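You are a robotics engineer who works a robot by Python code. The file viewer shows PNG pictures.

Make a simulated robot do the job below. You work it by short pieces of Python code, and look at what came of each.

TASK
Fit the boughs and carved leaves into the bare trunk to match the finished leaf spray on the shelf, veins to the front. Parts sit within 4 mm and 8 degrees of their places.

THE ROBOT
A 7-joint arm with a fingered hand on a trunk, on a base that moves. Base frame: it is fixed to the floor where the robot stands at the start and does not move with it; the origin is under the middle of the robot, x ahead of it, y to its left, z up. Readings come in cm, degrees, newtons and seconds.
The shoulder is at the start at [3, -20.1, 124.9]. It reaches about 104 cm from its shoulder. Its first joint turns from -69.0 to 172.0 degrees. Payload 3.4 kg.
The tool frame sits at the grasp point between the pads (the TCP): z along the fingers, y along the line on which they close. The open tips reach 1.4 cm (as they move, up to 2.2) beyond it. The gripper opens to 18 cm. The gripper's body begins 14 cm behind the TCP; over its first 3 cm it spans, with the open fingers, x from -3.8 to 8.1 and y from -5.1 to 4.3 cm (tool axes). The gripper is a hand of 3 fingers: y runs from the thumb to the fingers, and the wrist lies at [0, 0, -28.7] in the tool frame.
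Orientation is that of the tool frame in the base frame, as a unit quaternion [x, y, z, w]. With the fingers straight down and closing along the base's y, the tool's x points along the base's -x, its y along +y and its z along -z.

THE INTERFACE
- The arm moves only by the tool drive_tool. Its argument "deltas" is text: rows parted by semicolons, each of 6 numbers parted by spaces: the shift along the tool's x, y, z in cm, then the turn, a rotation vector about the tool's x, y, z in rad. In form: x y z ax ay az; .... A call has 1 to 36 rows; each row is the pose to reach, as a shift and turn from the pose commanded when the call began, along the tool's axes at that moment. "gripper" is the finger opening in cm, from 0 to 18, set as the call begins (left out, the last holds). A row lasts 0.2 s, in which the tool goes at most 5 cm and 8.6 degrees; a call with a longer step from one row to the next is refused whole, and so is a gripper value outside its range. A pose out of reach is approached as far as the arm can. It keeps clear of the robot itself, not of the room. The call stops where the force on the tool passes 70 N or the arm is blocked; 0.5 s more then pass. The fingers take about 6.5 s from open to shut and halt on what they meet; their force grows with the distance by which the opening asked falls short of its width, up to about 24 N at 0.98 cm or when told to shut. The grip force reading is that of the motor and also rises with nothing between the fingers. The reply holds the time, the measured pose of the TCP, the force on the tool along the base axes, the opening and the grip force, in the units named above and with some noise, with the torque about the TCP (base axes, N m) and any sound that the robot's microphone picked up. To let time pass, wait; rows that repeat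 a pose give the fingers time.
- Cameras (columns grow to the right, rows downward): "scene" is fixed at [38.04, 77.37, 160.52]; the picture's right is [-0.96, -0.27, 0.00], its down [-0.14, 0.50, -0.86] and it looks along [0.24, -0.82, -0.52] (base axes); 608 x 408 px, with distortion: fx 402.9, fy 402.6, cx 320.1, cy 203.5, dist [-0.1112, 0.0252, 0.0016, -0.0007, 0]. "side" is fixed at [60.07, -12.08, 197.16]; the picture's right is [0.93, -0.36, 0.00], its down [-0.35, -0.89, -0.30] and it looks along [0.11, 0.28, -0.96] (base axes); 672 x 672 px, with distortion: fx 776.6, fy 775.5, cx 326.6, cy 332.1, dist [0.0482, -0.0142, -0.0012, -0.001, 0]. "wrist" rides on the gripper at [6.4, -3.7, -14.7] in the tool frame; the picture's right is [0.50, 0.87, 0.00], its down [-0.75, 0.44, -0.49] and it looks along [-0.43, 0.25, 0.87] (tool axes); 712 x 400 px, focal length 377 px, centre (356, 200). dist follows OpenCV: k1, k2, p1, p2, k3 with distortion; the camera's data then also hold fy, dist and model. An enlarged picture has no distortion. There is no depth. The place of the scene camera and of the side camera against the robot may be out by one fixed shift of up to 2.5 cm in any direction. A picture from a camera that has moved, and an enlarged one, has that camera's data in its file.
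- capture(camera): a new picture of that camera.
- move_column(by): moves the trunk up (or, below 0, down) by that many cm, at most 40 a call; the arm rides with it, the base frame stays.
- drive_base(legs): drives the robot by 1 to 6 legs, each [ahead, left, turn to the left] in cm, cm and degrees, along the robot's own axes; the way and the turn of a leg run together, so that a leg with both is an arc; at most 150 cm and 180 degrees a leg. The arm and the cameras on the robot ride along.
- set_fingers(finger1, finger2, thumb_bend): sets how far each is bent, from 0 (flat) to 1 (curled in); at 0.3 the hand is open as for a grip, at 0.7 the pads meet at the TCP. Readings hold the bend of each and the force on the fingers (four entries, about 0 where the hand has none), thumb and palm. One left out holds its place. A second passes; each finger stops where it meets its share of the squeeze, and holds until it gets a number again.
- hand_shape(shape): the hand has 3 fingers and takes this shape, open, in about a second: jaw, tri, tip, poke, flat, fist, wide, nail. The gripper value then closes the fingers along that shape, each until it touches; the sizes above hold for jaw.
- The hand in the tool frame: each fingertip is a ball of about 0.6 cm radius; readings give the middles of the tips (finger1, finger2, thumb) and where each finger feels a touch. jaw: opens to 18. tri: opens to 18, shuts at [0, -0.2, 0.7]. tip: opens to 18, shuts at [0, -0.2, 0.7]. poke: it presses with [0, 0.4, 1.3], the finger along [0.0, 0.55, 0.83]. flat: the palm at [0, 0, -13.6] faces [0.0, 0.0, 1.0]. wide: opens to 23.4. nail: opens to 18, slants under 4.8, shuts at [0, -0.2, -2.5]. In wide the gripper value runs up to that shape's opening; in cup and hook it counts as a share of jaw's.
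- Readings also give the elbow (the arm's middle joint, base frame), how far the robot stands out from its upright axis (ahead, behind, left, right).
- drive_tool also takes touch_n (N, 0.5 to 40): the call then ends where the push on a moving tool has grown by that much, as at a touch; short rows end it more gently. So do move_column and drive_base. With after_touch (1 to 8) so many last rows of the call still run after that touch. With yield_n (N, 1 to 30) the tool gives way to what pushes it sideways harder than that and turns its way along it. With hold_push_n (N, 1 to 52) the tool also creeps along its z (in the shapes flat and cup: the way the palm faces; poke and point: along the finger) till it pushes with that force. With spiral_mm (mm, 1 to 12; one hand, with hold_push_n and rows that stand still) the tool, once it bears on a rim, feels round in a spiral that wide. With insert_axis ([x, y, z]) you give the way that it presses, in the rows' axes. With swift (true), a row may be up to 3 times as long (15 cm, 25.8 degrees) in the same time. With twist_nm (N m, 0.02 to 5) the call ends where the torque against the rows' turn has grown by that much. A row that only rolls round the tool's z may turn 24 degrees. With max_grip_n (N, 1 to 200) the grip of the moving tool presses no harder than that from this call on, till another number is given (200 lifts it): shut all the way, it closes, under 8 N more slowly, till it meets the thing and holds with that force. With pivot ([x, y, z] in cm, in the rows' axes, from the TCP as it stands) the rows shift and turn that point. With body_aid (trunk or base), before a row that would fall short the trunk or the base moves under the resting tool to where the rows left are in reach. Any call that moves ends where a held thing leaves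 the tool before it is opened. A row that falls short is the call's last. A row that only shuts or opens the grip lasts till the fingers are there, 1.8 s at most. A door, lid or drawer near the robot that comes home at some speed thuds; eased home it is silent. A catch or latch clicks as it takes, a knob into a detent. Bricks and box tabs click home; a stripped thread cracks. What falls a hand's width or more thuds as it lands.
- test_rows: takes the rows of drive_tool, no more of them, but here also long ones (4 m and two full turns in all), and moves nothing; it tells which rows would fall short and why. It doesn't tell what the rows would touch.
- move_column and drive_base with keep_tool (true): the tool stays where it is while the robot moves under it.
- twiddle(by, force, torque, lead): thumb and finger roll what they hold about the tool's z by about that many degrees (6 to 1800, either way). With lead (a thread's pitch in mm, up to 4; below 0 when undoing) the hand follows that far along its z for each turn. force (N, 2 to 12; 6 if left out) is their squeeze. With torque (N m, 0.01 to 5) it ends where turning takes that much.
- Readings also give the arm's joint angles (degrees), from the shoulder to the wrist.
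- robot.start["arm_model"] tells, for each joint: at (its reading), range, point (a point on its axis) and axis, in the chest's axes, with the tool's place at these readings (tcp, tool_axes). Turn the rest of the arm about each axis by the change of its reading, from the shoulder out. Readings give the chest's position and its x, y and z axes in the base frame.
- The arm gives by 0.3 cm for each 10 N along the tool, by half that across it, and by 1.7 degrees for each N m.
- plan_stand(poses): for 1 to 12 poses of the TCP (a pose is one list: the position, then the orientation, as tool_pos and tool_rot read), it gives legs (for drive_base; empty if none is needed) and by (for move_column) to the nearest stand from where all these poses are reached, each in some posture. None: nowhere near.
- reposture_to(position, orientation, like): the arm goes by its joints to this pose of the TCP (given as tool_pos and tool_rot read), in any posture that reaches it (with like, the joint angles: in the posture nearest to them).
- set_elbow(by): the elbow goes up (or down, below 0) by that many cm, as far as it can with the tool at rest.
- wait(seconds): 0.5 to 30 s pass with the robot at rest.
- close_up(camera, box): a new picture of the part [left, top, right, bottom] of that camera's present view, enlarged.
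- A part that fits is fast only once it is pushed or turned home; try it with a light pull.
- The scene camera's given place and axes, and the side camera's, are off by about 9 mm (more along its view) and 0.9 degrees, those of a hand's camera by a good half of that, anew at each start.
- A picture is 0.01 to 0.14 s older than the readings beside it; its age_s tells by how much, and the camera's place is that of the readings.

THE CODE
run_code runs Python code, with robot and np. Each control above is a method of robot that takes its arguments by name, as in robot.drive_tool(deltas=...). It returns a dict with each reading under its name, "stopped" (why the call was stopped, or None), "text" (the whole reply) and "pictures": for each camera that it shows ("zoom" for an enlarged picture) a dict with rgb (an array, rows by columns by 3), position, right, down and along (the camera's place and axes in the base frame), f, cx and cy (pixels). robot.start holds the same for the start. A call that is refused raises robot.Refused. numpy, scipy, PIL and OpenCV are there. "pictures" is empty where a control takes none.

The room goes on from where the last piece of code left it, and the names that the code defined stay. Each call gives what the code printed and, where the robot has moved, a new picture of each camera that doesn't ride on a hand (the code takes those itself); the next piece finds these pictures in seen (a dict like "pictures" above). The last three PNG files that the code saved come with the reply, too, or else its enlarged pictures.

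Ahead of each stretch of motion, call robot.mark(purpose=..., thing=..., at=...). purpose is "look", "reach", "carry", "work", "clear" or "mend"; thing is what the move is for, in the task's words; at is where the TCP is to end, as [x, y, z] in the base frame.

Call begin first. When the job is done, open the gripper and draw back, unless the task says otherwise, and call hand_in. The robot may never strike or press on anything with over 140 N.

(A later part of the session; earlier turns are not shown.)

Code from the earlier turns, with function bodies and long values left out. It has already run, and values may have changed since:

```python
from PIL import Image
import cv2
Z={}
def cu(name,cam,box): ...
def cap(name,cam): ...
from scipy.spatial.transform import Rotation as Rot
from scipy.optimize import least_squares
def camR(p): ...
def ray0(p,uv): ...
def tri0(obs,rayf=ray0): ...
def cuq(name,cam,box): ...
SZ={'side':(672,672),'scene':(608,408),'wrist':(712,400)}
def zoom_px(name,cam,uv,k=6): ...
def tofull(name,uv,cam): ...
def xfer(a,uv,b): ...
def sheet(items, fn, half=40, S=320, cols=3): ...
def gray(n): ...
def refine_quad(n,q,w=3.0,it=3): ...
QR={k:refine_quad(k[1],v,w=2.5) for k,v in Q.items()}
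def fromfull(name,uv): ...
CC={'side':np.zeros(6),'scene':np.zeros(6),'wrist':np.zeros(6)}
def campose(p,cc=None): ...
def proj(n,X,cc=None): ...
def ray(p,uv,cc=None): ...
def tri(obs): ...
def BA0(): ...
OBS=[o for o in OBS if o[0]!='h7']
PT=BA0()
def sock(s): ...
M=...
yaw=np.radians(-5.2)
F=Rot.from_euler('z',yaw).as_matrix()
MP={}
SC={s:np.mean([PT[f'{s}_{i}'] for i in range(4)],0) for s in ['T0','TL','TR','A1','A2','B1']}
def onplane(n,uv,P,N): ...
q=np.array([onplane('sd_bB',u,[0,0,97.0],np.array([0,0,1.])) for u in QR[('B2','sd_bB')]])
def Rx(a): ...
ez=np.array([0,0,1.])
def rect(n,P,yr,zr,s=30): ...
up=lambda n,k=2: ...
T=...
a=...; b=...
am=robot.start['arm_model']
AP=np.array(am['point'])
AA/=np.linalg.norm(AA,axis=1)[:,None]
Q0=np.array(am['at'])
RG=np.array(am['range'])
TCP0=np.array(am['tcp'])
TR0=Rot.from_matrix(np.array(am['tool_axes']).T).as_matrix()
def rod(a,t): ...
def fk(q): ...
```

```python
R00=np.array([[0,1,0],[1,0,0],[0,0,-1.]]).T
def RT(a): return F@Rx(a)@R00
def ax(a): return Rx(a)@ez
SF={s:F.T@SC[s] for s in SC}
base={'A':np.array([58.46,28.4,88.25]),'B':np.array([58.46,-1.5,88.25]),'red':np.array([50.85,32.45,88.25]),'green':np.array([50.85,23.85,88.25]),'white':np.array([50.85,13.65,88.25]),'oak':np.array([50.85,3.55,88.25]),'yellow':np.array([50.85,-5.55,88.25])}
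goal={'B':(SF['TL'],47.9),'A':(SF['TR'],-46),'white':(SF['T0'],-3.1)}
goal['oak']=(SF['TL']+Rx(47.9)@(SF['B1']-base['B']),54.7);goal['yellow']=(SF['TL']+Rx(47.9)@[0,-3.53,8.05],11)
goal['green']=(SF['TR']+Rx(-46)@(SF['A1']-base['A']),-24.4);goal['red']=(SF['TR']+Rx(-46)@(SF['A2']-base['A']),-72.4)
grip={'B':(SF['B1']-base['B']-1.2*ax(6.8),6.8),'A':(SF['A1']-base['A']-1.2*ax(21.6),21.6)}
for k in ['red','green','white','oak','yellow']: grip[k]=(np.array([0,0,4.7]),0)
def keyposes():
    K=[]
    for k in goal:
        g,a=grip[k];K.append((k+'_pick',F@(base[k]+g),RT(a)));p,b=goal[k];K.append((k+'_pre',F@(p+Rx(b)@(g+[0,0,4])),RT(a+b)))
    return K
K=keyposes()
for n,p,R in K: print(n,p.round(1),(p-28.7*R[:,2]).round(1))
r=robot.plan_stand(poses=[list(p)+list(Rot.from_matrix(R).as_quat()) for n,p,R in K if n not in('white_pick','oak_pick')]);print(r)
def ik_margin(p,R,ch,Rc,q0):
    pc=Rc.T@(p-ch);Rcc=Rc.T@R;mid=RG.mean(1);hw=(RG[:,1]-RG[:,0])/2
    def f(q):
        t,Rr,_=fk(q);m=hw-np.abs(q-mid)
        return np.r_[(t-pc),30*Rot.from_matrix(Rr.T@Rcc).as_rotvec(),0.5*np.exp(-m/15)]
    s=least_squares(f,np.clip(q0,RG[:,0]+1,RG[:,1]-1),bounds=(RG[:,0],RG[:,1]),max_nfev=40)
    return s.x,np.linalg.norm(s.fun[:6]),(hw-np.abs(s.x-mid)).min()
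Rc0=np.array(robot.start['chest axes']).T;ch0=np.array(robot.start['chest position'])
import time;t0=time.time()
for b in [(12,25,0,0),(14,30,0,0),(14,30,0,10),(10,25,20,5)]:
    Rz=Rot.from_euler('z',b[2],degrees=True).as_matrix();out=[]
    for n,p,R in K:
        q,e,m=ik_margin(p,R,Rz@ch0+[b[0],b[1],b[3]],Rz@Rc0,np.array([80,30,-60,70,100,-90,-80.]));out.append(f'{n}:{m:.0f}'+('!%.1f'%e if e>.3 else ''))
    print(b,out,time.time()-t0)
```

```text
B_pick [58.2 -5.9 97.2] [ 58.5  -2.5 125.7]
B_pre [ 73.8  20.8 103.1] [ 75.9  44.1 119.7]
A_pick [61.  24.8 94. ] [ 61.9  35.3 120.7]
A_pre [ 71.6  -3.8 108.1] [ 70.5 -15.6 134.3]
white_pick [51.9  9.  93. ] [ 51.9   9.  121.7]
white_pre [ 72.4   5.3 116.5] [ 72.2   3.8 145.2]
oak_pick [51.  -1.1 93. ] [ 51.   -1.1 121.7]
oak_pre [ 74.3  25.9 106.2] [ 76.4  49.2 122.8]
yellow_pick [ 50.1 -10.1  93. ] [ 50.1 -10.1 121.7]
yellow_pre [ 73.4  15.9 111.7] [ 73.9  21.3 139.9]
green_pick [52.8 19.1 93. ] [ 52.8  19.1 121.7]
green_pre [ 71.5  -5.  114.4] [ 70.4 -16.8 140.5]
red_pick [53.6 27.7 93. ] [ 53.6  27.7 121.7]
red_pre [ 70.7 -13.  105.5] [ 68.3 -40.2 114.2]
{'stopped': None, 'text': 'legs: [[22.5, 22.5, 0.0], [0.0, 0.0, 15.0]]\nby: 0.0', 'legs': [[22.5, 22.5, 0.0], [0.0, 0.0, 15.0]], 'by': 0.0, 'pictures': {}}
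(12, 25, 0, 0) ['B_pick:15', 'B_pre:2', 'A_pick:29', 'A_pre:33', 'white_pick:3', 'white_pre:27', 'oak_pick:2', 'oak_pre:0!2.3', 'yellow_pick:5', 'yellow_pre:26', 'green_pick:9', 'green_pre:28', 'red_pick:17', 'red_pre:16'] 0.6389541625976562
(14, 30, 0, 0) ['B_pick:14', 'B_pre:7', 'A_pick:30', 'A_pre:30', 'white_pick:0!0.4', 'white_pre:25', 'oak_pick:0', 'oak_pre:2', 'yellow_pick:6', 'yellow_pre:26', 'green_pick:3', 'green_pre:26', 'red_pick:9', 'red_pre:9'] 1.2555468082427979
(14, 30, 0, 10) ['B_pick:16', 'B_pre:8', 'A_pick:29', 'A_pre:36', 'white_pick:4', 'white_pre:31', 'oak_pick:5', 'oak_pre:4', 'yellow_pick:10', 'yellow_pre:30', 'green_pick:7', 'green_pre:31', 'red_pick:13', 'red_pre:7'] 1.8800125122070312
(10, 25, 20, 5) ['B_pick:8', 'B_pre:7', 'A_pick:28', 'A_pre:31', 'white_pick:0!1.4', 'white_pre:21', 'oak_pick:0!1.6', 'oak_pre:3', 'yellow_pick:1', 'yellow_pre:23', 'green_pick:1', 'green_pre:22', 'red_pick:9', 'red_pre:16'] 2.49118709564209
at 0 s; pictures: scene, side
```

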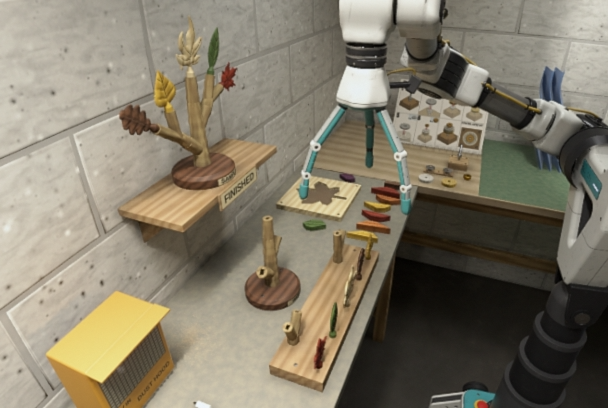

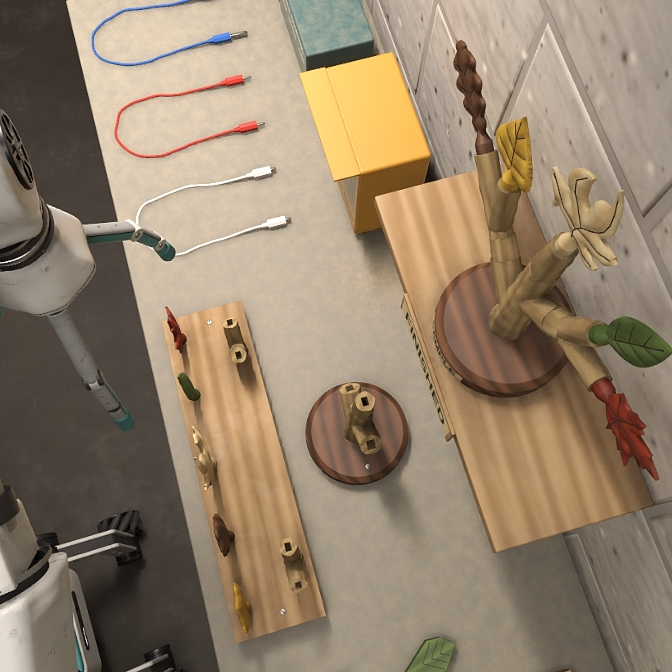

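```python
grip['oak']=(np.array([0,0,4.7]),-15);grip['red']=(np.array([0,0,4.7]),20)
K=keyposes();rs=[]
for bx in (9,12,15):
  for by in (27,32,37,42):
    for h in (-20,-5,8):
      for c in (0,8,15):
        Rz=Rot.from_euler('z',h,degrees=True).as_matrix();out=[]
        for n,p,R in K:
            q,e,m=ik_margin(p,R,Rz@ch0+[bx,by,c],Rz@Rc0,np.array([80,30,-60,70,100,-90,-80.]));out.append(m-10*e)
        rs.append((min(out),(bx,by,h,c),np.round(out)))
rs.sort(key=lambda t:-t[0])
print([k[0] for k in K])
for r in rs[:14]: print(r)
for r in [r for r in rs if r[1][3]==0][:4]: print(r)
bx,by,h,c=rs[0][1];Rz=Rot.from_euler('z',h,degrees=True).as_matrix()
for n,p,R in K:
    q,e,m=ik_margin(p,R,Rz@ch0+[bx,by,c],Rz@Rc0,np.array([80,30,-60,70,100,-90,-80.]));print(n,q.round(),(Rz@Rc0@fk(q)[2][3]+Rz@ch0+[bx,by,c]).round())
```

```text
['B_pick', 'B_pre', 'A_pick', 'A_pre', 'white_pick', 'white_pre', 'oak_pick', 'oak_pre', 'yellow_pick', 'yellow_pre', 'green_pick', 'green_pre', 'red_pick', 'red_pre']
(np.float64(8.998090939927053), (9, 32, 8, 15), array([24.,  9., 29., 36., 11., 31., 18., 16., 19., 29., 14., 34., 29., 18.]))
(np.float64(7.449944443722487), (15, 32, -5, 15), array([21.,  7., 29., 37.,  9., 34., 15., 12., 16., 32., 12., 35., 27., 22.]))
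(np.float64(7.354626277148142), (12, 37, 8, 15), array([22., 11., 28., 38.,  8., 29., 18., 18., 20., 28.,  8., 32., 20.,  7.]))
(np.float64(6.815616442613906), (12, 32, 8, 15), array([19., 10., 29., 39.,  7., 30., 14., 17., 15., 29.,  9., 34., 24., 22.]))
(np.float64(6.63558275946724), (12, 27, 8, 15), array([16.,  8., 29., 42.,  7., 32., 10., 15., 10., 30., 11., 36., 30., 29.]))
(np.float64(6.1024366687145255), (9, 27, 8, 15), array([21.,  6., 29., 38., 11., 32., 14., 13., 15., 30., 15., 36., 30., 27.]))
(np.float64(6.054093934997401), (9, 32, 8, 8), array([20.,  8., 28., 34.,  6., 27., 13., 14., 14., 27.,  8., 29., 24., 18.]))
(np.float64(5.675173761186199), (12, 32, -5, 8), array([23.,  6., 29., 34.,  9., 30., 15., 10., 16., 29., 11., 31., 27., 17.]))
(np.float64(5.354578934698848), (9, 27, 8, 8), array([18.,  5., 29., 33.,  6., 28.,  9., 12., 10., 27., 10., 28., 30., 25.]))
(np.float64(5.350050164278102), (12, 32, -5, 15), array([26.,  5., 29., 38., 14., 34., 20., 10., 20., 31., 16., 35., 29., 16.]))
(np.float64(4.876158616609014), (12, 32, -5, 0), array([22.,  5., 29., 31.,  6., 26., 12.,  9., 13., 26.,  8., 26., 25., 15.]))
(np.float64(4.716709472322397), (15, 37, -5, 8), array([21., 10., 28., 33.,  5., 29., 15., 16., 16., 29.,  5., 29., 18., 10.]))
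(np.float64(3.6254243767373384), (15, 37, 8, 15), array([17., 12., 24., 38.,  4., 28., 14., 18., 16., 28.,  4., 31., 15., 17.]))
(np.float64(3.5273918551050105), (15, 32, -5, 8), array([17.,  7., 30., 35.,  4., 31., 10., 12., 11., 30.,  6., 32., 23., 21.]))
(np.float64(4.876158616609014), (12, 32, -5, 0), array([22.,  5., 29., 31.,  6., 26., 12.,  9., 13., 26.,  8., 26., 25., 15.]))
(np.float64(2.9134201318491653), (9, 32, 8, 0), array([19.,  6., 28., 28.,  3., 22., 10., 12., 11., 23.,  5., 22., 21., 15.]))
(np.float64(2.6808729813918313), (9, 27, 8, 0), array([17.,  4., 28., 29.,  3., 24.,  6.,  9.,  7., 24.,  7., 25., 27., 22.]))
(np.float64(2.5562627737901797), (9, 32, -5, 0), array([27.,  3., 29., 29., 11., 25., 17.,  5., 18., 25., 14., 25., 30.,  6.]))
B_pick [ 76.  79. -97. 120.  72. -78.  58.] [ 30. -23. 137.]
B_pre [  91.   -3. -132.   56.   94. -106.   68.] [ 52.  22. 137.]
A_pick [  89.   25. -116.  105.   82.  -86.   95.] [ 52.   4. 137.]
A_pre [ 77.  72. -75.  88. 107. -79.  26.] [ 34. -21. 137.]
white_pick [ 59.  71. -88. 133.  62. -76.  78.] [ 33. -21. 132.]
white_pre [ 113.   58. -110.   99.  102.  -84.   52.] [ 41. -15. 147.]
oak_pick [ 32.  90. -62. 126.  81. -52.  48.] [ 23. -25. 138.]
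oak_pre [  99.    1. -126.   65.  100.  -99.   70.] [ 53.  19. 143.]
yellow_pick [ 39.  93. -71. 125.  71. -62.  51.] [ 22. -26. 139.]
yellow_pre [ 108.   38. -114.   95.   98.  -86.   67.] [ 49.  -4. 148.]
green_pick [ 70.  56. -99. 130.  63. -78.  91.] [ 41. -15. 130.]
green_pre [ 103.   73. -100.   86.  115.  -81.   25.] [ 34. -21. 142.]
red_pick [  88.   24. -117.  115.   79.  -86.  107.] [ 52.   4. 136.]
red_pre [ 69.  62. -67.  37. 132. -97. -14.] [ 38. -17. 133.]
at 0 s; pictures: none, as the robot has not moved
```

```python
r=robot.capture(camera='wrist');print(r['text'])
S=robot.start
def show(r):
    global S
    S=r
    R=Rot.from_quat(r['tool_rot']).as_matrix();E=F.T@R@R00.T
    print('t',r['t'],'stop:',r['stopped'],'| posF',(F.T@np.array(r['tool_pos'])).round(2),'rvF',np.degrees(Rot.from_matrix(E).as_rotvec()).round(2),'| F_F',(F.T@np.array(r['contact_force'])).round(1),'T_F',(F.T@np.array(r['ft_torque'])).round(2),'| gap',r['finger_gap'],'grip',r['grip_force'],r['finger forces'])
    print('   q',r['joint angles'],'elbow',r['elbow'],'tips',r['fingertips'])
    return r
robot.mark(purpose='reach',thing='long bough',at=[58.2,-5.9,97.2])
show(robot.move_column(by=12,keep_tool=True))
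r=show(robot.drive_base(legs=[[13,34,0]],keep_tool=True));print(r['text'])
```

```text
taken
t 2.3 stop: None | posF [ 47.31  22.67 126.2 ] rvF [ 0.    0.   95.09] | F_F [ 0.8 -0.7 -1. ] T_F [-0.01 -0.02 -0.01] | gap 18.0 grip 0.0 [0.1, 0.1, 0.1, 0.1, 0.1, 0.0]
   q [100.1, -2.0, -73.4, 86.5, 99.3, -106.6, 1.4] elbow [39.33, -15.82, 144.44] tips [[8.28, 4.74, 0.64], [-8.22, 4.75, 0.6], [0.03, -9.55, 0.66]]
t 10.4 stop: None | posF [ 46.99  23.57 126.29] rvF [ 0.18  0.01 95.54] | F_F [ 0.1 -0.1 -1.4] T_F [ 0.01  0.01 -0.01] | gap 18.0 grip 0.1 [0.0, 0.1, 0.0, 0.0, 0.0, 0.1]
   q [95.1, 50.9, -58.0, 137.5, 120.1, -110.9, 3.2] elbow [41.46, -13.22, 140.89] tips [[8.28, 4.74, 0.64], [-8.22, 4.75, 0.6], [0.03, -9.55, 0.66]]
t: 10.4
tool_pos: [48.93, 19.21, 126.29]
tool_rot: [-0.003, 1.0, 0.001, -0.001]
contact_force: [0.1, -0.1, -1.4]
ft_torque: [0.01, 0.01, -0.01]
finger_gap: 18.0
grip_force: 0.1
shape: jaw
bend: [0.3, 0.3, 0.3]
finger forces: [0.0, 0.1, 0.0, 0.0, 0.0, 0.1]
fingertips: [[8.28, 4.74, 0.64], [-8.22, 4.75, 0.6], [0.03, -9.55, 0.66]]
joint angles: [95.1, 50.9, -58.0, 137.5, 120.1, -110.9, 3.2]
elbow: [41.46, -13.22, 140.89]
trunk travel left (down, up): [-47.6, 6.6]
robot x, y, heading: [12.78, 34.59, 0.2]
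stands out: [45.3, 27.8, 26.2, 56.9]
chest position: [13.37, 34.11, 137.08]
chest axes: [[1.0, 0.0059, -0.0046], [-0.0059, 1.0, 0.0043], [0.0046, -0.0043, 1.0]]
at 10 s; pictures: scene, side
```

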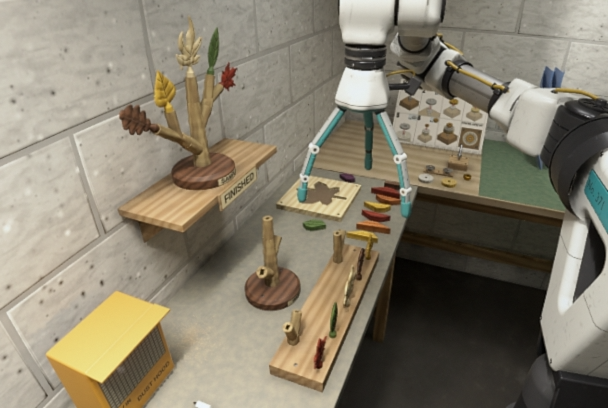

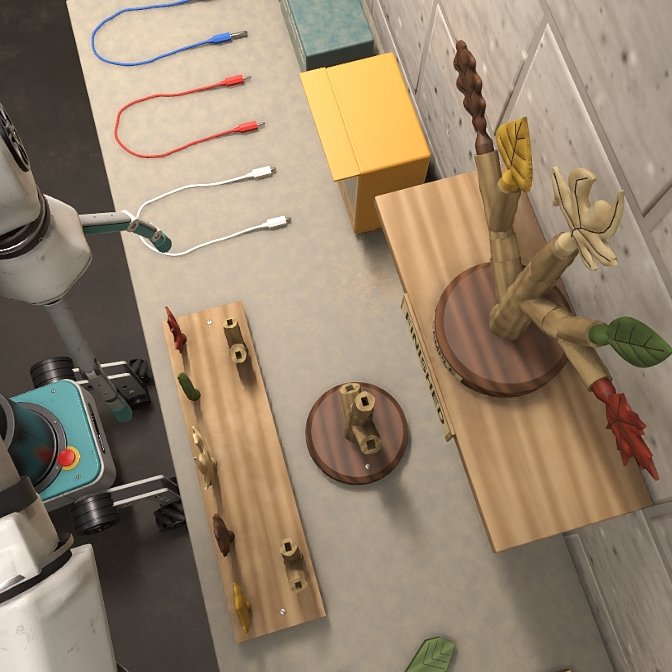

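```python
for i in range(4):
    r=robot.capture(camera='wrist');p=r['pictures']['wrist'];print(list(r.keys()),p['position'],p['right'].tolist(),p['along'].tolist())
def view(name,cam='wrist'):
    p=robot.capture(camera=cam)['pictures'][cam];p['cam']=cam;Z[name]=p
    if cam=='wrist': p['view']=name
    return p
def fullpx(name,X):
    p=Z[name];o,R=campose(p);x=(np.asarray(X,float)-o)@R
    if x[2]<=0: return np.array([-1e5,-1e5])
    x,y=x[:2]/x[2]
    if 'dist' in p:
        k1,k2,p1,p2,k3=p['dist'];r2=x*x+y*y;s=1+k1*r2+k2*r2*r2
        x,y=x*s+2*p1*x*y+p2*(r2+2*x*x),y*s+p1*(r2+2*y*y)+2*p2*x*y
    return np.array([p['cx']+p['f']*x,p['cy']+p.get('fy',p['f'])*y])
def zoom_at(vname,tag,X,k=6):
    cam=Z[vname]['cam'];uv=fullpx(vname,X);W,H=SZ[cam]
    if not(3<uv[0]<W-3 and 3<uv[1]<H-3): return None
    n=vname+'_'+tag;zoom_px(n,cam,uv,k)
    if cam=='wrist': Z[n]['view']=vname
    return n
b2=np.array([onplane('sd_bB',u,F@[58.47,-5.05,96.3],F@ax(-35)) for u in QR[('B2','sd_bB')]])
for i in range(4): PT[f'B2_{i}']=b2[i]
def corners(s): return np.array([PT[f'{s}_{i}'] for i in range(4)])
def find_quad(n,q,search=40):
    g=gray(n).astype(np.float32);q=np.array(q);lo=np.floor(q.min(0))-8;sz=(np.ceil(q.max(0))+9-lo).astype(int)
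    m=np.zeros(sz[::-1],np.uint8);cv2.fillConvexPoly(m,np.round((q-lo)*16).astype(np.int32),1,8,4)
    k=np.ones((7,7),np.uint8);inn=m-cv2.erode(m,k);out=cv2.dilate(m,k)-m
    T=(out/out.sum()-inn/inn.sum()).astype(np.float32)
    pad=300;G=cv2.copyMakeBorder(g,pad,pad,pad,pad,cv2.BORDER_REPLICATE)
    x0,y0=(lo+pad-search).astype(int);C=cv2.matchTemplate(G[y0:y0+sz[1]+2*search,x0:x0+sz[0]+2*search],T,cv2.TM_CCORR)
    j,i=np.unravel_index(C.argmax(),C.shape);d=np.array([i-search,j-search])
    return refine_quad(n,q+d,w=4,it=4),d,C.max()
def survey(v,socks,fn='a.png',search=40):
    view(v);found={};its=[]
    for s in socks:
        c=corners(s);n=zoom_at(v,s,c.mean(0))
        if n is None: continue
        try: q,d,sc=find_quad(n,proj(n,c),search)
        except Exception as e: print(s,'fail',e);continue
        found[s]=(n,q);print(s,'shift',(q-proj(n,c)).mean(0).round(1),'shape',np.abs((q-proj(n,c))-(q-proj(n,c)).mean(0)).max().round(1),'score',round(sc));its.append((n,q.mean(0),q,int(np.abs(q-q.mean(0)).max()*1.4)+5))
    if its: sheet(its,fn,S=260,cols=4)
    return found
def accept(found,names=None,sg=0.5):
    for s,(n,q) in found.items():
        if names is None or s in names:
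            for i in range(4): OBS.append((f'{s}_{i}',n,q[i],sg))
ALL=['T0','TL','TR','A1','A2','B1','B2']
f1=survey('w1',ALL)
from scipy.spatial.transform import Slerp
from scipy.interpolate import CubicSpline
def meas(): return np.array(S['tool_pos'],float),Rot.from_quat(S['tool_rot']).as_matrix()
def path(start,wps,v=3.5,w=6.5,blend=3.0):
    P=[np.array(start[0])]+[np.array(a) for a,b in wps];Rs=Rot.from_matrix([start[1]]+[b for a,b in wps])
    d=[max(np.linalg.norm(P[i+1]-P[i])/v,np.degrees((Rs[i].inv()*Rs[i+1]).magnitude())/w,1e-3) for i in range(len(wps))]
    T=np.r_[0,np.cumsum(d)];sl=Slerp(T,Rs);P=np.array(P);ramp=min(2.0,T[-1]);n=int(np.ceil(T[-1]+ramp-1e-6))
    tt=np.linspace(0,n,2001);vel=np.minimum(1,np.minimum(tt,n-tt)/max(ramp,1e-3));s=np.cumsum(vel);s=(s-s[0])/(s[-1]-s[0])*T[-1];out=[]
    for k in range(1,n+1):
        u=min(np.interp(k,tt,s),T[-1]);h=min(blend/v,u,T[-1]-u);us=np.clip(u+np.linspace(-h,h,21),0,T[-1])
        out.append((np.array([np.interp(us,T,P[:,j]).mean() for j in range(3)]),sl(us).mean().as_matrix()))
    return out
def rows(start,poses):
    p0,R0=start
    return '; '.join(' '.join('%.4f'%x for x in np.r_[R0.T@(p-p0),Rot.from_matrix(R0.T@R).as_rotvec()]) for p,R in poses)
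CMD=meas()
def go(wps,v=3.5,w=6.5,blend=3.0,test=False,hold=0,**kw):
    global CMD
    ps=path(CMD,wps,v,w,blend);ps+=[ps[-1]]*hold;d=rows(CMD,ps)
    if test: print(len(ps),robot.test_rows(deltas=d)['text']);return
    r=show(robot.drive_tool(deltas=d,**kw))
    ex=[l for l in r['text'].split('\n') if l.split(':')[0] not in robot.start]
    if ex: print('   ',ex)
    CMD=ps[-1] if (r['stopped'] is None and not any(k in kw for k in('hold_push_n','yield_n'))) else meas()
    return r
gB=F@(base['B']+grip['B'][0]);preB=gB+F@ax(6.8)*7
mid=(F@[55,10,114],Rot.from_euler('z',42,degrees=True).as_matrix()@RT(3))
print(robot.test_rows(deltas=rows(CMD,[mid,(preB,RT(6.8)),(gB,RT(6.8)),(gB+[0,0,10],RT(6.8)),K[1][1:]]))['text'])
Image.fromarray(Z['w1']['rgb']).save('b.png')
```

```text
['stopped', 'text', 'taken', 'pictures'] [ 42.87  15.49 140.94] [-0.5043, 0.8635, 0.0026] [0.4236, 0.25, -0.8707]
['stopped', 'text', 'taken', 'pictures'] [ 42.87  15.49 140.94] [-0.5043, 0.8635, 0.0026] [0.4236, 0.25, -0.8707]
['stopped', 'text', 'taken', 'pictures'] [ 42.87  15.49 140.94] [-0.5043, 0.8635, 0.0026] [0.4236, 0.25, -0.8707]
['stopped', 'text', 'taken', 'pictures'] [ 42.87  15.49 140.94] [-0.5043, 0.8635, 0.0026] [0.4236, 0.25, -0.8707]
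T0 shift [-6.3  5.3] shape 0.2 score 85
TL shift [-5.9  4. ] shape 0.4 score 75
TR shift [-6.   5.2] shape 0.8 score 38
A1 shift [-7.2  3.6] shape 0.2 score 125
A2 shift [-7.1  4. ] shape 0.2 score 91
B1 shift [-7.6  7.4] shape 0.2 score 87
every row is in reach
fingertips at the last pose, as now bent (base frame): [[79.0, 24.7, 96.1], [78.1, 15.2, 109.6], [64.2, 21.3, 102.8]]
at 10 s; pictures: scene, side, a.png, b.png
```

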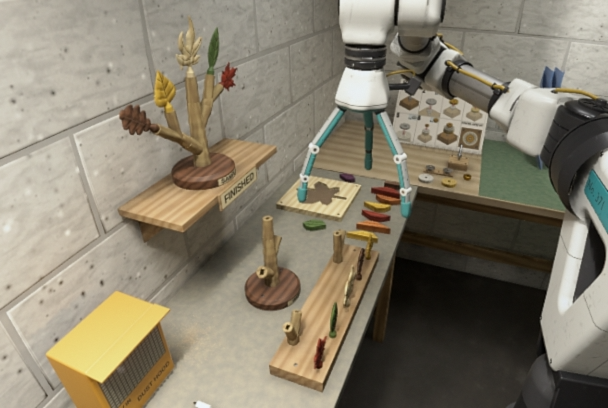

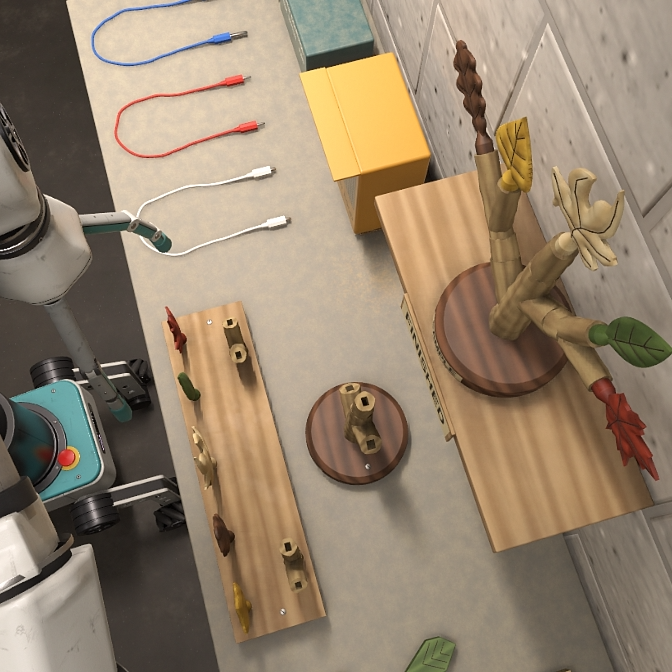

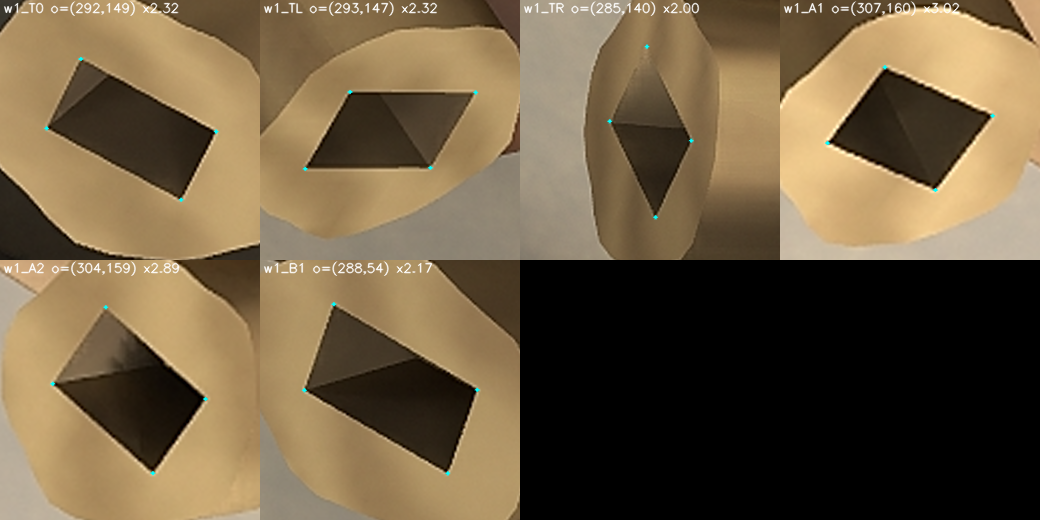

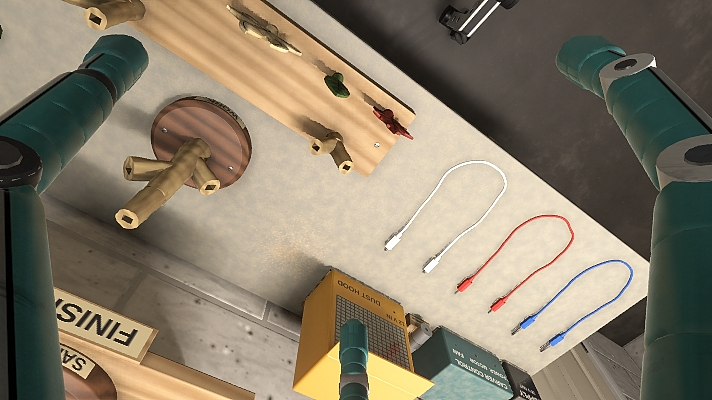

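```python
accept(f1)
robot.mark(purpose='reach',thing='long bough',at=list(gB))
go([mid],gripper=9.5)
f2=survey('w2',ALL,search=70)
Image.fromarray(Z['w2']['rgb']).save('b.png')
```

```text
t 14.1 stop: None | posF [ 54.88  10.24 114.23] rvF [-2.78 -0.96 41.7 ] | F_F [-0.6  0.1 -0.5] T_F [-0.02 -0.   -0.03] | gap 9.44 grip 0.0 [0.0, 0.0, 0.1, 0.1, 0.1, 0.0]
   q [87.6, 71.0, -76.4, 135.3, 94.7, -100.1, 28.1] elbow [30.65, -20.68, 137.22] tips [[4.61, 2.69, 0.74], [-4.6, 2.67, 0.75], [0.01, -5.36, 0.69]]
    ["joints allow a turn about the tool's z of: [140.0, -190.0]"]
T0 shift [ 30.8 -10.1] shape 0.5 score 96
TL shift [ 19.3 -11.9] shape 0.3 score 79
TR shift [20.7 -8.9] shape 0.6 score 41
A1 shift [ 26.4 -21.9] shape 0.6 score 131
A2 shift [ 25.5 -20.2] shape 4.0 score 93
B1 shift [ 15.4 -10.2] shape 0.5 score 96
B2 shift [10.8 -7.1] shape 1.1 score 40
at 14 s; pictures: scene, side, a.png, b.png
```

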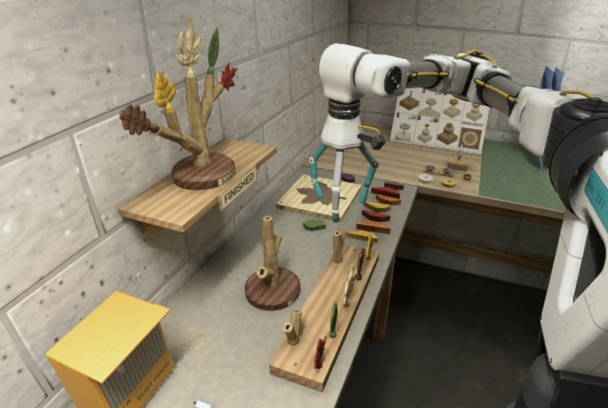

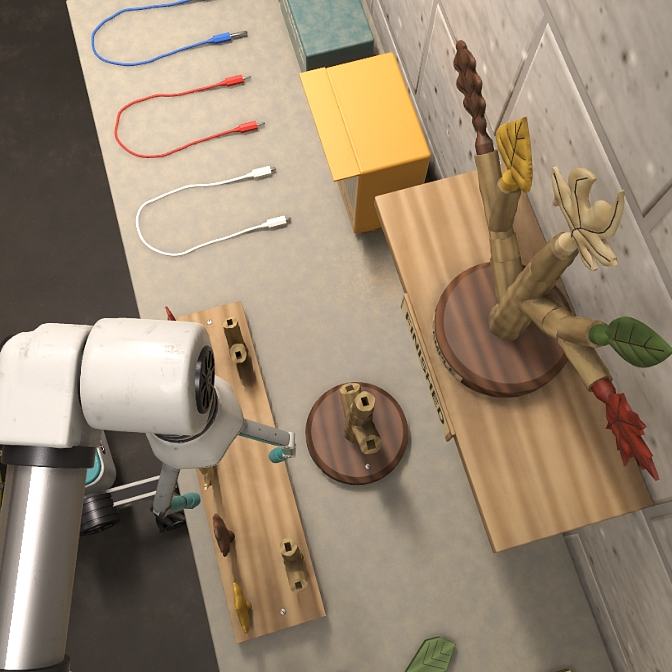

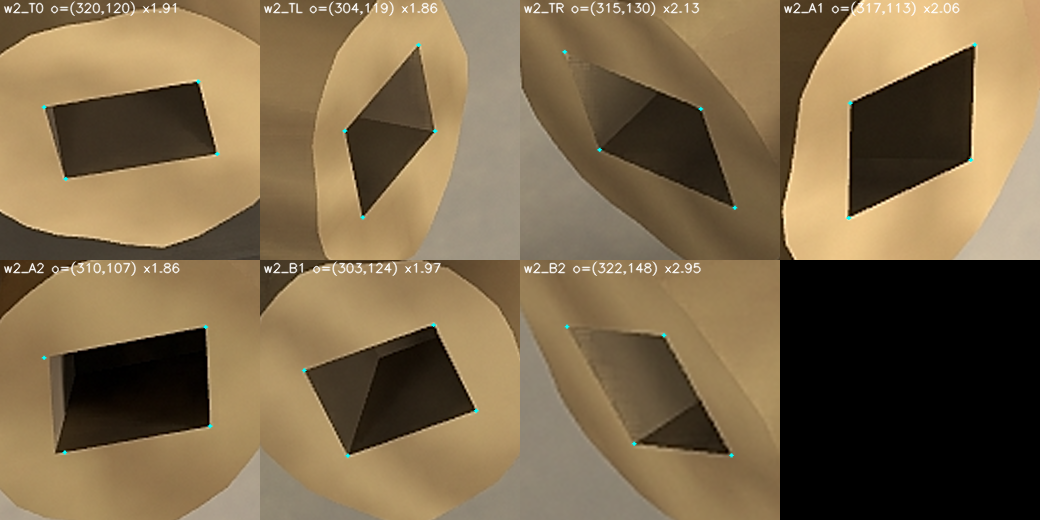

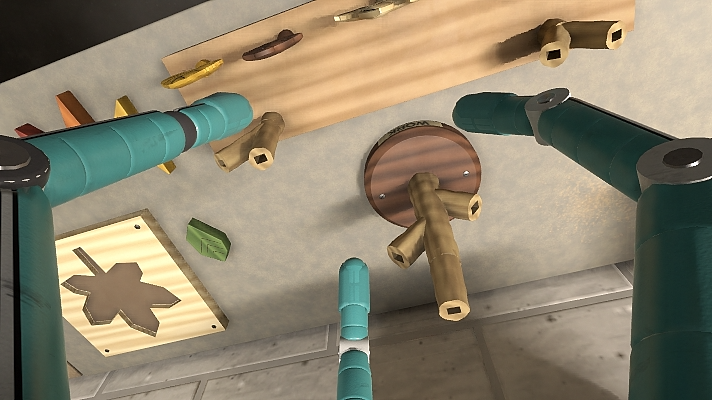

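```python
old=Z['w2'];oq={s:xfer(n,q,'w2') for s,(n,q) in f2.items()}
f2=survey('w2',ALL,search=70)
print(old['position'],Z['w2']['position'],old['along'].tolist(),Z['w2']['along'].tolist())
for s,(n,q) in f2.items(): print(s,(xfer(n,q,'w2')-oq[s]).mean(0))
accept(f2,['T0','TL','A1','B1']);accept(f2,['TR','B2'],1.0)
for i in (0,1): OBS.append((f'A2_{i}',f2['A2'][0],f2['A2'][1][i],0.5))
for n in Z:
    if Z[n]['cam']=='wrist' and 'view' not in Z[n]: Z[n]['view']='w0'
from scipy.sparse import lil_matrix
VS={'w0':(0.3,0.004)}
def BA(sp=0.03,sr=0.001,verbose=True):
    global PT
    vw=lambda n:Z[n].get('view',Z[n]['cam'])
    names=sorted({o[0] for o in OBS});names=[s for s in names if len({vw(o[1]) for o in OBS if o[0]==s})>1]
    X0=np.array([tri([(o[1],o[2]) for o in OBS if o[0]==s])[0] for s in names]);idx={s:i for i,s in enumerate(names)}
    ob=[o for o in OBS if o[0] in idx];ims=sorted({o[1] for o in ob});views=sorted({Z[n]['view'] for n in ims if 'view' in Z[n]});keys=['side','scene','wrist']+views;nk=6*len(keys)
    G={n:(np.array([idx[o[0]] for o in ob if o[1]==n]),np.array([o[2] for o in ob if o[1]==n]),np.array([o[3] for o in ob if o[1]==n])) for n in ims}
    def un(x): return {k:x[6*i:6*i+6] for i,k in enumerate(keys)},x[nk:nk+3],x[nk+3:].reshape(-1,3)
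    def res(x):
        cc,sh,X=un(x);r=[]
        for n,(I,UV,Sg) in G.items(): r.append(((proj(n,X[I],cc)-UV)/Sg[:,None]).ravel())
        for c,n in (('side','sd_trunk'),('scene','sc_A')):
            r.append((cc[c][:3]-Z[n]['R0'].T@sh)/[.5,.5,.8]);r.append(cc[c][3:]/0.01)
        r.append(cc['wrist'][:3]/[.28,.28,.45]);r.append(cc['wrist'][3:]/0.0055);r.append(sh/1.3)
        for v in views:
            a,b=VS.get(v,(sp,sr));r.append(cc[v][:3]/[a,a,min(a,sp*1.5) if v=='w0' else a]);r.append(cc[v][3:]/([sr,sr,b] if v=='w0' else b))
        r.append([(X[idx['sA'],2]-X[idx['sB'],2])/.02,(X[idx['sL'],2]-X[idx['sR'],2])/.02,(X[idx['rc1'],2]-X[idx['rc2'],2])/.03])
        return np.concatenate(r)
    s=least_squares(res,np.r_[np.concatenate([CC.get(k,np.zeros(6)) for k in keys]),np.zeros(3),X0.ravel()],loss='soft_l1',f_scale=2.5,x_scale='jac',max_nfev=25)
    cc,sh,X=un(s.x);CC.update(cc);PT.update(dict(zip(names,X)));sd=np.sqrt(np.diag(np.linalg.inv(s.jac.T@s.jac)))
    print('cost',round(s.cost,1),len(s.fun),'sd wrist',sd[12:15],np.degrees(sd[15:18]),'sd TL',sd[nk+3+3*idx['TL_0']:][:3])
    if verbose:
        for c in cc: print(c,cc[c][:3],np.degrees(cc[c][3:]))
        print([(n,float(np.abs(proj(n,X[I])-UV).max().round(1))) for n,(I,UV,Sg) in G.items() if np.abs(proj(n,X[I])-UV).max()>1.2])
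def sock(s,pr=True):
    c=corners(s)@F;ex=(c[1]+c[2]-c[0]-c[3])/2;ey=(c[0]+c[1]-c[2]-c[3])/2;n=np.cross(ex,ey);n/=np.linalg.norm(n);t=np.degrees(np.arctan2(n[1],n[2]))
    if pr: print(s,c.mean(0),'ex',ex,'ey',ey,np.linalg.norm(ey).round(3),'tilt',t.round(1))
    return c.mean(0),t
BA()
for s in ALL: sock(s)
for s in ['sA','sB','rc1','rc2','sL','sR','h1','h3']: print(s,F.T@PT[s])
```

```text
T0 shift [ 30.8 -10.1] shape 0.5 score 98
TL shift [ 19.3 -11.9] shape 0.3 score 77
TR shift [20.7 -8.9] shape 0.6 score 39
A1 shift [ 26.4 -21.9] shape 0.6 score 123
A2 shift [ 25.5 -20.2] shape 4.0 score 98
B1 shift [ 15.4 -10.2] shape 0.4 score 107
B2 shift [10.8 -7.1] shape 1.1 score 33
[ 48.45   8.65 128.5 ] [ 48.45   8.65 128.5 ] [0.4775, -0.2305, -0.8479] [0.4775, -0.2305, -0.8479]
T0 [-0.    -0.001]
TL [-0.     0.003]
TR [-0.001  0.001]
A1 [0. 0.]
A2 [0. 0.]
B1 [0.001 0.   ]
B2 [-0.    -0.001]
cost 14.1 336 sd wrist [0.074 0.216 0.341] [0.079 0.135 0.196] sd TL [0.146 0.151 0.426]
side [ 0.147 -1.173  2.155] [ 0.626  0.218 -0.07 ]
scene [-1.142  1.035  0.389] [-0.25  -0.092 -0.09 ]
wrist [0.001 0.305 0.349] [0.477 0.474 0.217]
w0 [ 0.17  -0.045 -0.009] [-0.028  0.003  0.053]
w1 [-0.002  0.005  0.013] [0.018 0.    0.019]
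w2 [ 0.    -0.005 -0.008] [ 0.023 -0.003 -0.021]
[('h3c', 2.1)]
T0 [ 71.574  12.73  107.836] ex [0.728 0.001 0.003] ey [-0.003  1.031  0.055] 1.033 tilt -3.1
TL [71.57  17.503 95.34 ] ex [1.003 0.001 0.009] ey [-0.006  0.94  -1.041] 1.403 tilt 47.9
TR [ 71.579   8.86  100.162] ex [ 1.006 -0.002  0.002] ey [0.002 0.977 1.012] 1.407 tilt -46.0
A1 [58.546 30.792 95.386] ex [ 0.728  0.002 -0.   ] ey [-0.004  0.95  -0.377] 1.022 tilt 21.7
A2 [58.549 25.993 95.24 ] ex [ 0.73  -0.001  0.002] ey [-0.001  0.926  0.462] 1.034 tilt -26.5
B1 [58.573  0.085 98.571] ex [0.731 0.    0.   ] ey [ 0.     1.026 -0.121] 1.034 tilt 6.7
B2 [58.577 -4.492 96.563] ex [0.733 0.003 0.004] ey [0.003 0.812 0.63 ] 1.028 tilt -37.8
sA [55.541 34.045 88.716]
sB [55.575 -7.007 88.72 ]
rc1 [60.715 36.034 88.571]
rc2 [48.854 36.024 88.569]
sL [71.576 18.236 88.304]
sR [71.583  7.825 88.303]
h1 [ 78.472  32.972 116.991]
h3 [ 78.459  -6.874 117.035]
at 14 s; pictures: a.png
```

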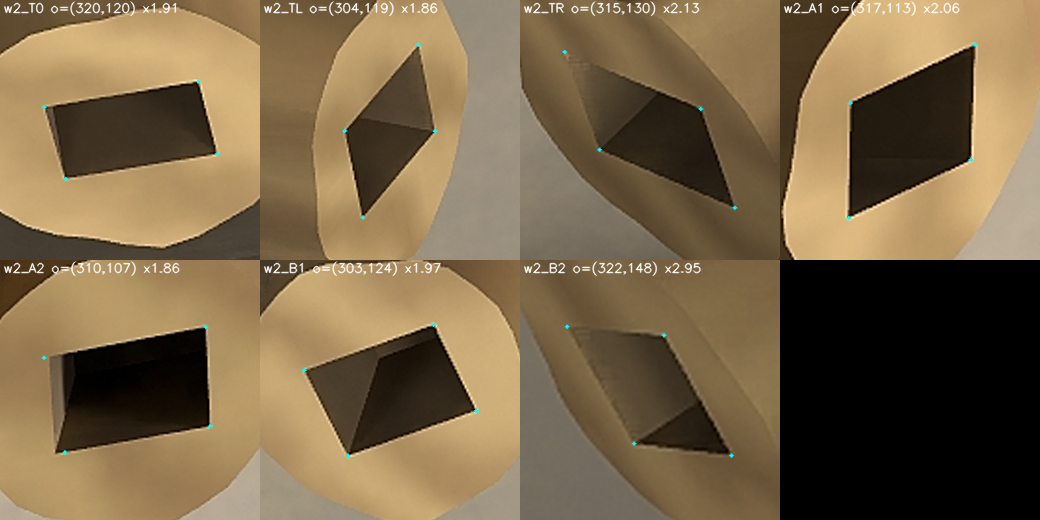

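```python
# tool pose from the finer wrist camera data
MW=Rot.from_quat(S['tool_rot']).as_matrix().T@camR(Z['w2'])
a_=np.radians(30);b_=np.arccos(np.mean([0.8705,0.8707]));
rt=np.array([np.sin(a_),np.cos(a_),0]);al=np.array([-np.cos(a_)*np.sin(b_),np.sin(a_)*np.sin(b_),np.cos(b_)]);MWn=np.array([rt,np.cross(al,rt),al]).T
print(np.degrees(b_),np.degrees(Rot.from_matrix(MWn.T@MW).as_rotvec()),np.degrees(Rot.from_matrix(MWn.T@Rot.from_quat(robot.start['tool_rot']).as_matrix().T@camR(Z['w0'])).as_rotvec()))
CMD=meas()
cB,tB=sock('B1')
go([(F@(cB+ax(tB)*3.5),RT(tB))],gripper=4.0)
f3=survey('w3',ALL,search=70)
Image.fromarray(Z['w3']['rgb']).save('b.png')
print(cB+ax(tB)*3.5)
view('c3','scene');n=zoom_at('c3','h',F@(cB+[0,0,6]),4);Image.fromarray(up(n)).save('c.png')
```

```text
29.471561606917994 [-0.08   0.094 -0.094] [-0.01   0.106  0.05 ]
B1 [58.573  0.085 98.571] ex [0.731 0.    0.   ] ey [ 0.     1.026 -0.121] 1.034 tilt 6.7
t 16.5 stop: None | posF [ 58.78   0.51 101.87] rvF [-6.81 -0.31  0.16] | F_F [-0.2 -0.   0. ] T_F [-0.01 -0.03  0.01] | gap 3.99 grip 0.0 [0.1, 0.0, 0.0, 0.1, 0.1, 0.1]
   q [76.8, 74.7, -86.3, 124.0, 77.6, -89.9, 55.2] elbow [28.03, -21.54, 134.22] tips [[2.19, 1.31, 0.69], [-2.2, 1.28, 0.75], [0.02, -2.66, 0.65]]
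    ["joints allow a turn about the tool's z of: [110.0, -220.0]"]
TR shift [19.5 -3.6] shape 3.8 score 21
B1 shift [11.5 -6.2] shape 0.6 score 103
B2 shift [ 9.1 -5.1] shape 0.2 score 40
[ 58.573   0.494 102.047]
at 16 s; pictures: scene, side, a.png, b.png, c.png
```

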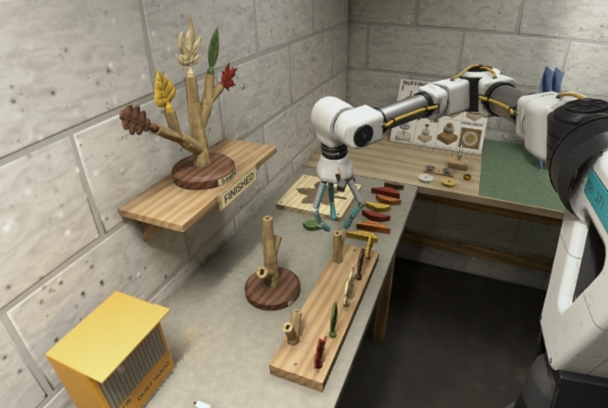

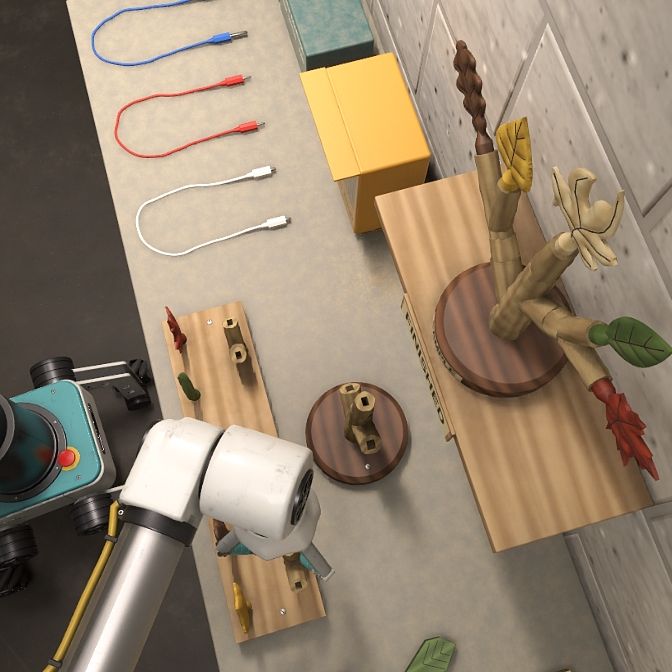

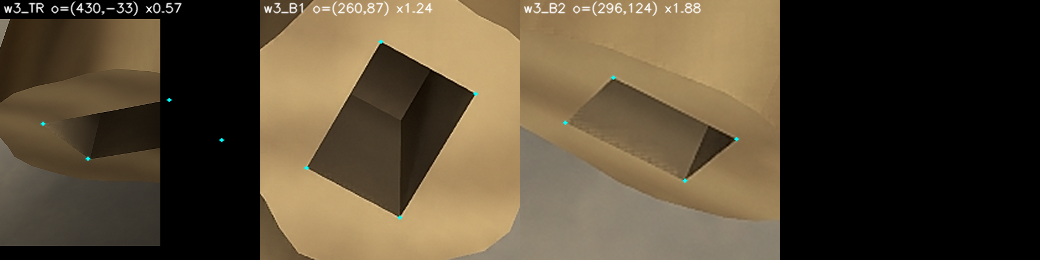

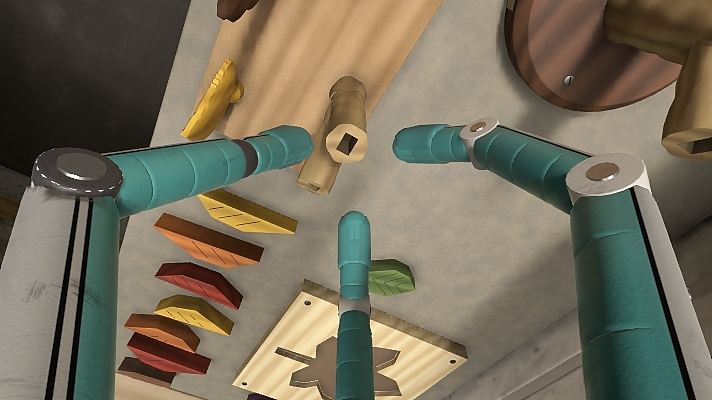

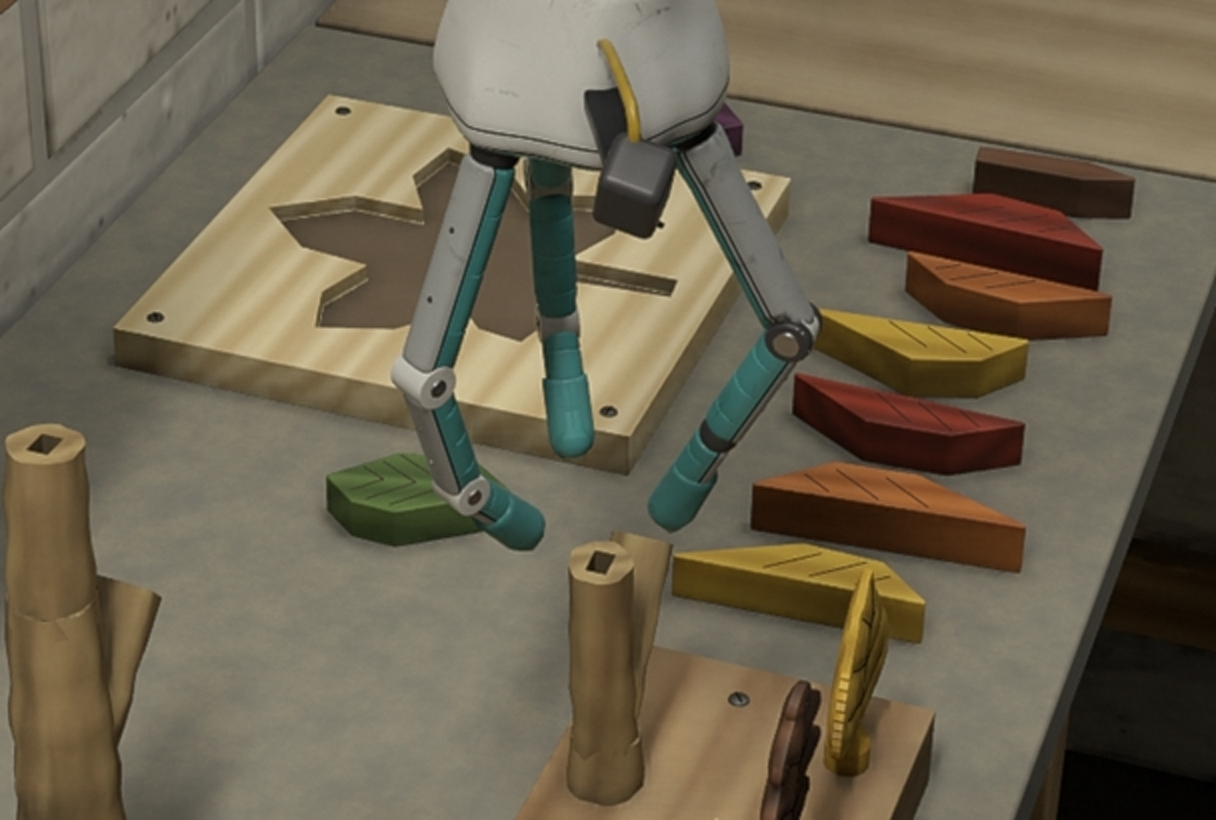

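```python
accept(f3,['B1']);accept(f3,['B2'],1.0)
p,R=meas();its=[]
for v in ('w3','c3'):
    for i,t in enumerate(S['fingertips']):
        X=p+R@np.array(t);n=zoom_at(v,f'tip{i}',X);o,Rc=campose(Z[n]);d=(X-o)/np.linalg.norm(X-o);a=np.cross(d,[0,0,1.]);a/=np.linalg.norm(a);b=np.cross(d,a)
        th=np.linspace(0,2*np.pi,25)[:,None];its.append((n,proj(n,X),np.vstack([proj(n,X+0.6*(a*np.cos(th)+b*np.sin(th))),proj(n,X)]),130 if v=='w3' else 28))
for s in ('sR',):
    n=zoom_at('w3',s,PT[s]);its.append((n,proj(n,PT[s]),proj(n,PT[s]),50))
n=zoom_at('w3','Bb',F@[58.57,-1,90],3);its.append((n,proj(n,F@[58.57,-1,91]),None,200))
sheet(its,'a.png',S=400,cols=3)
```

```text
at 16 s; pictures: a.png
```

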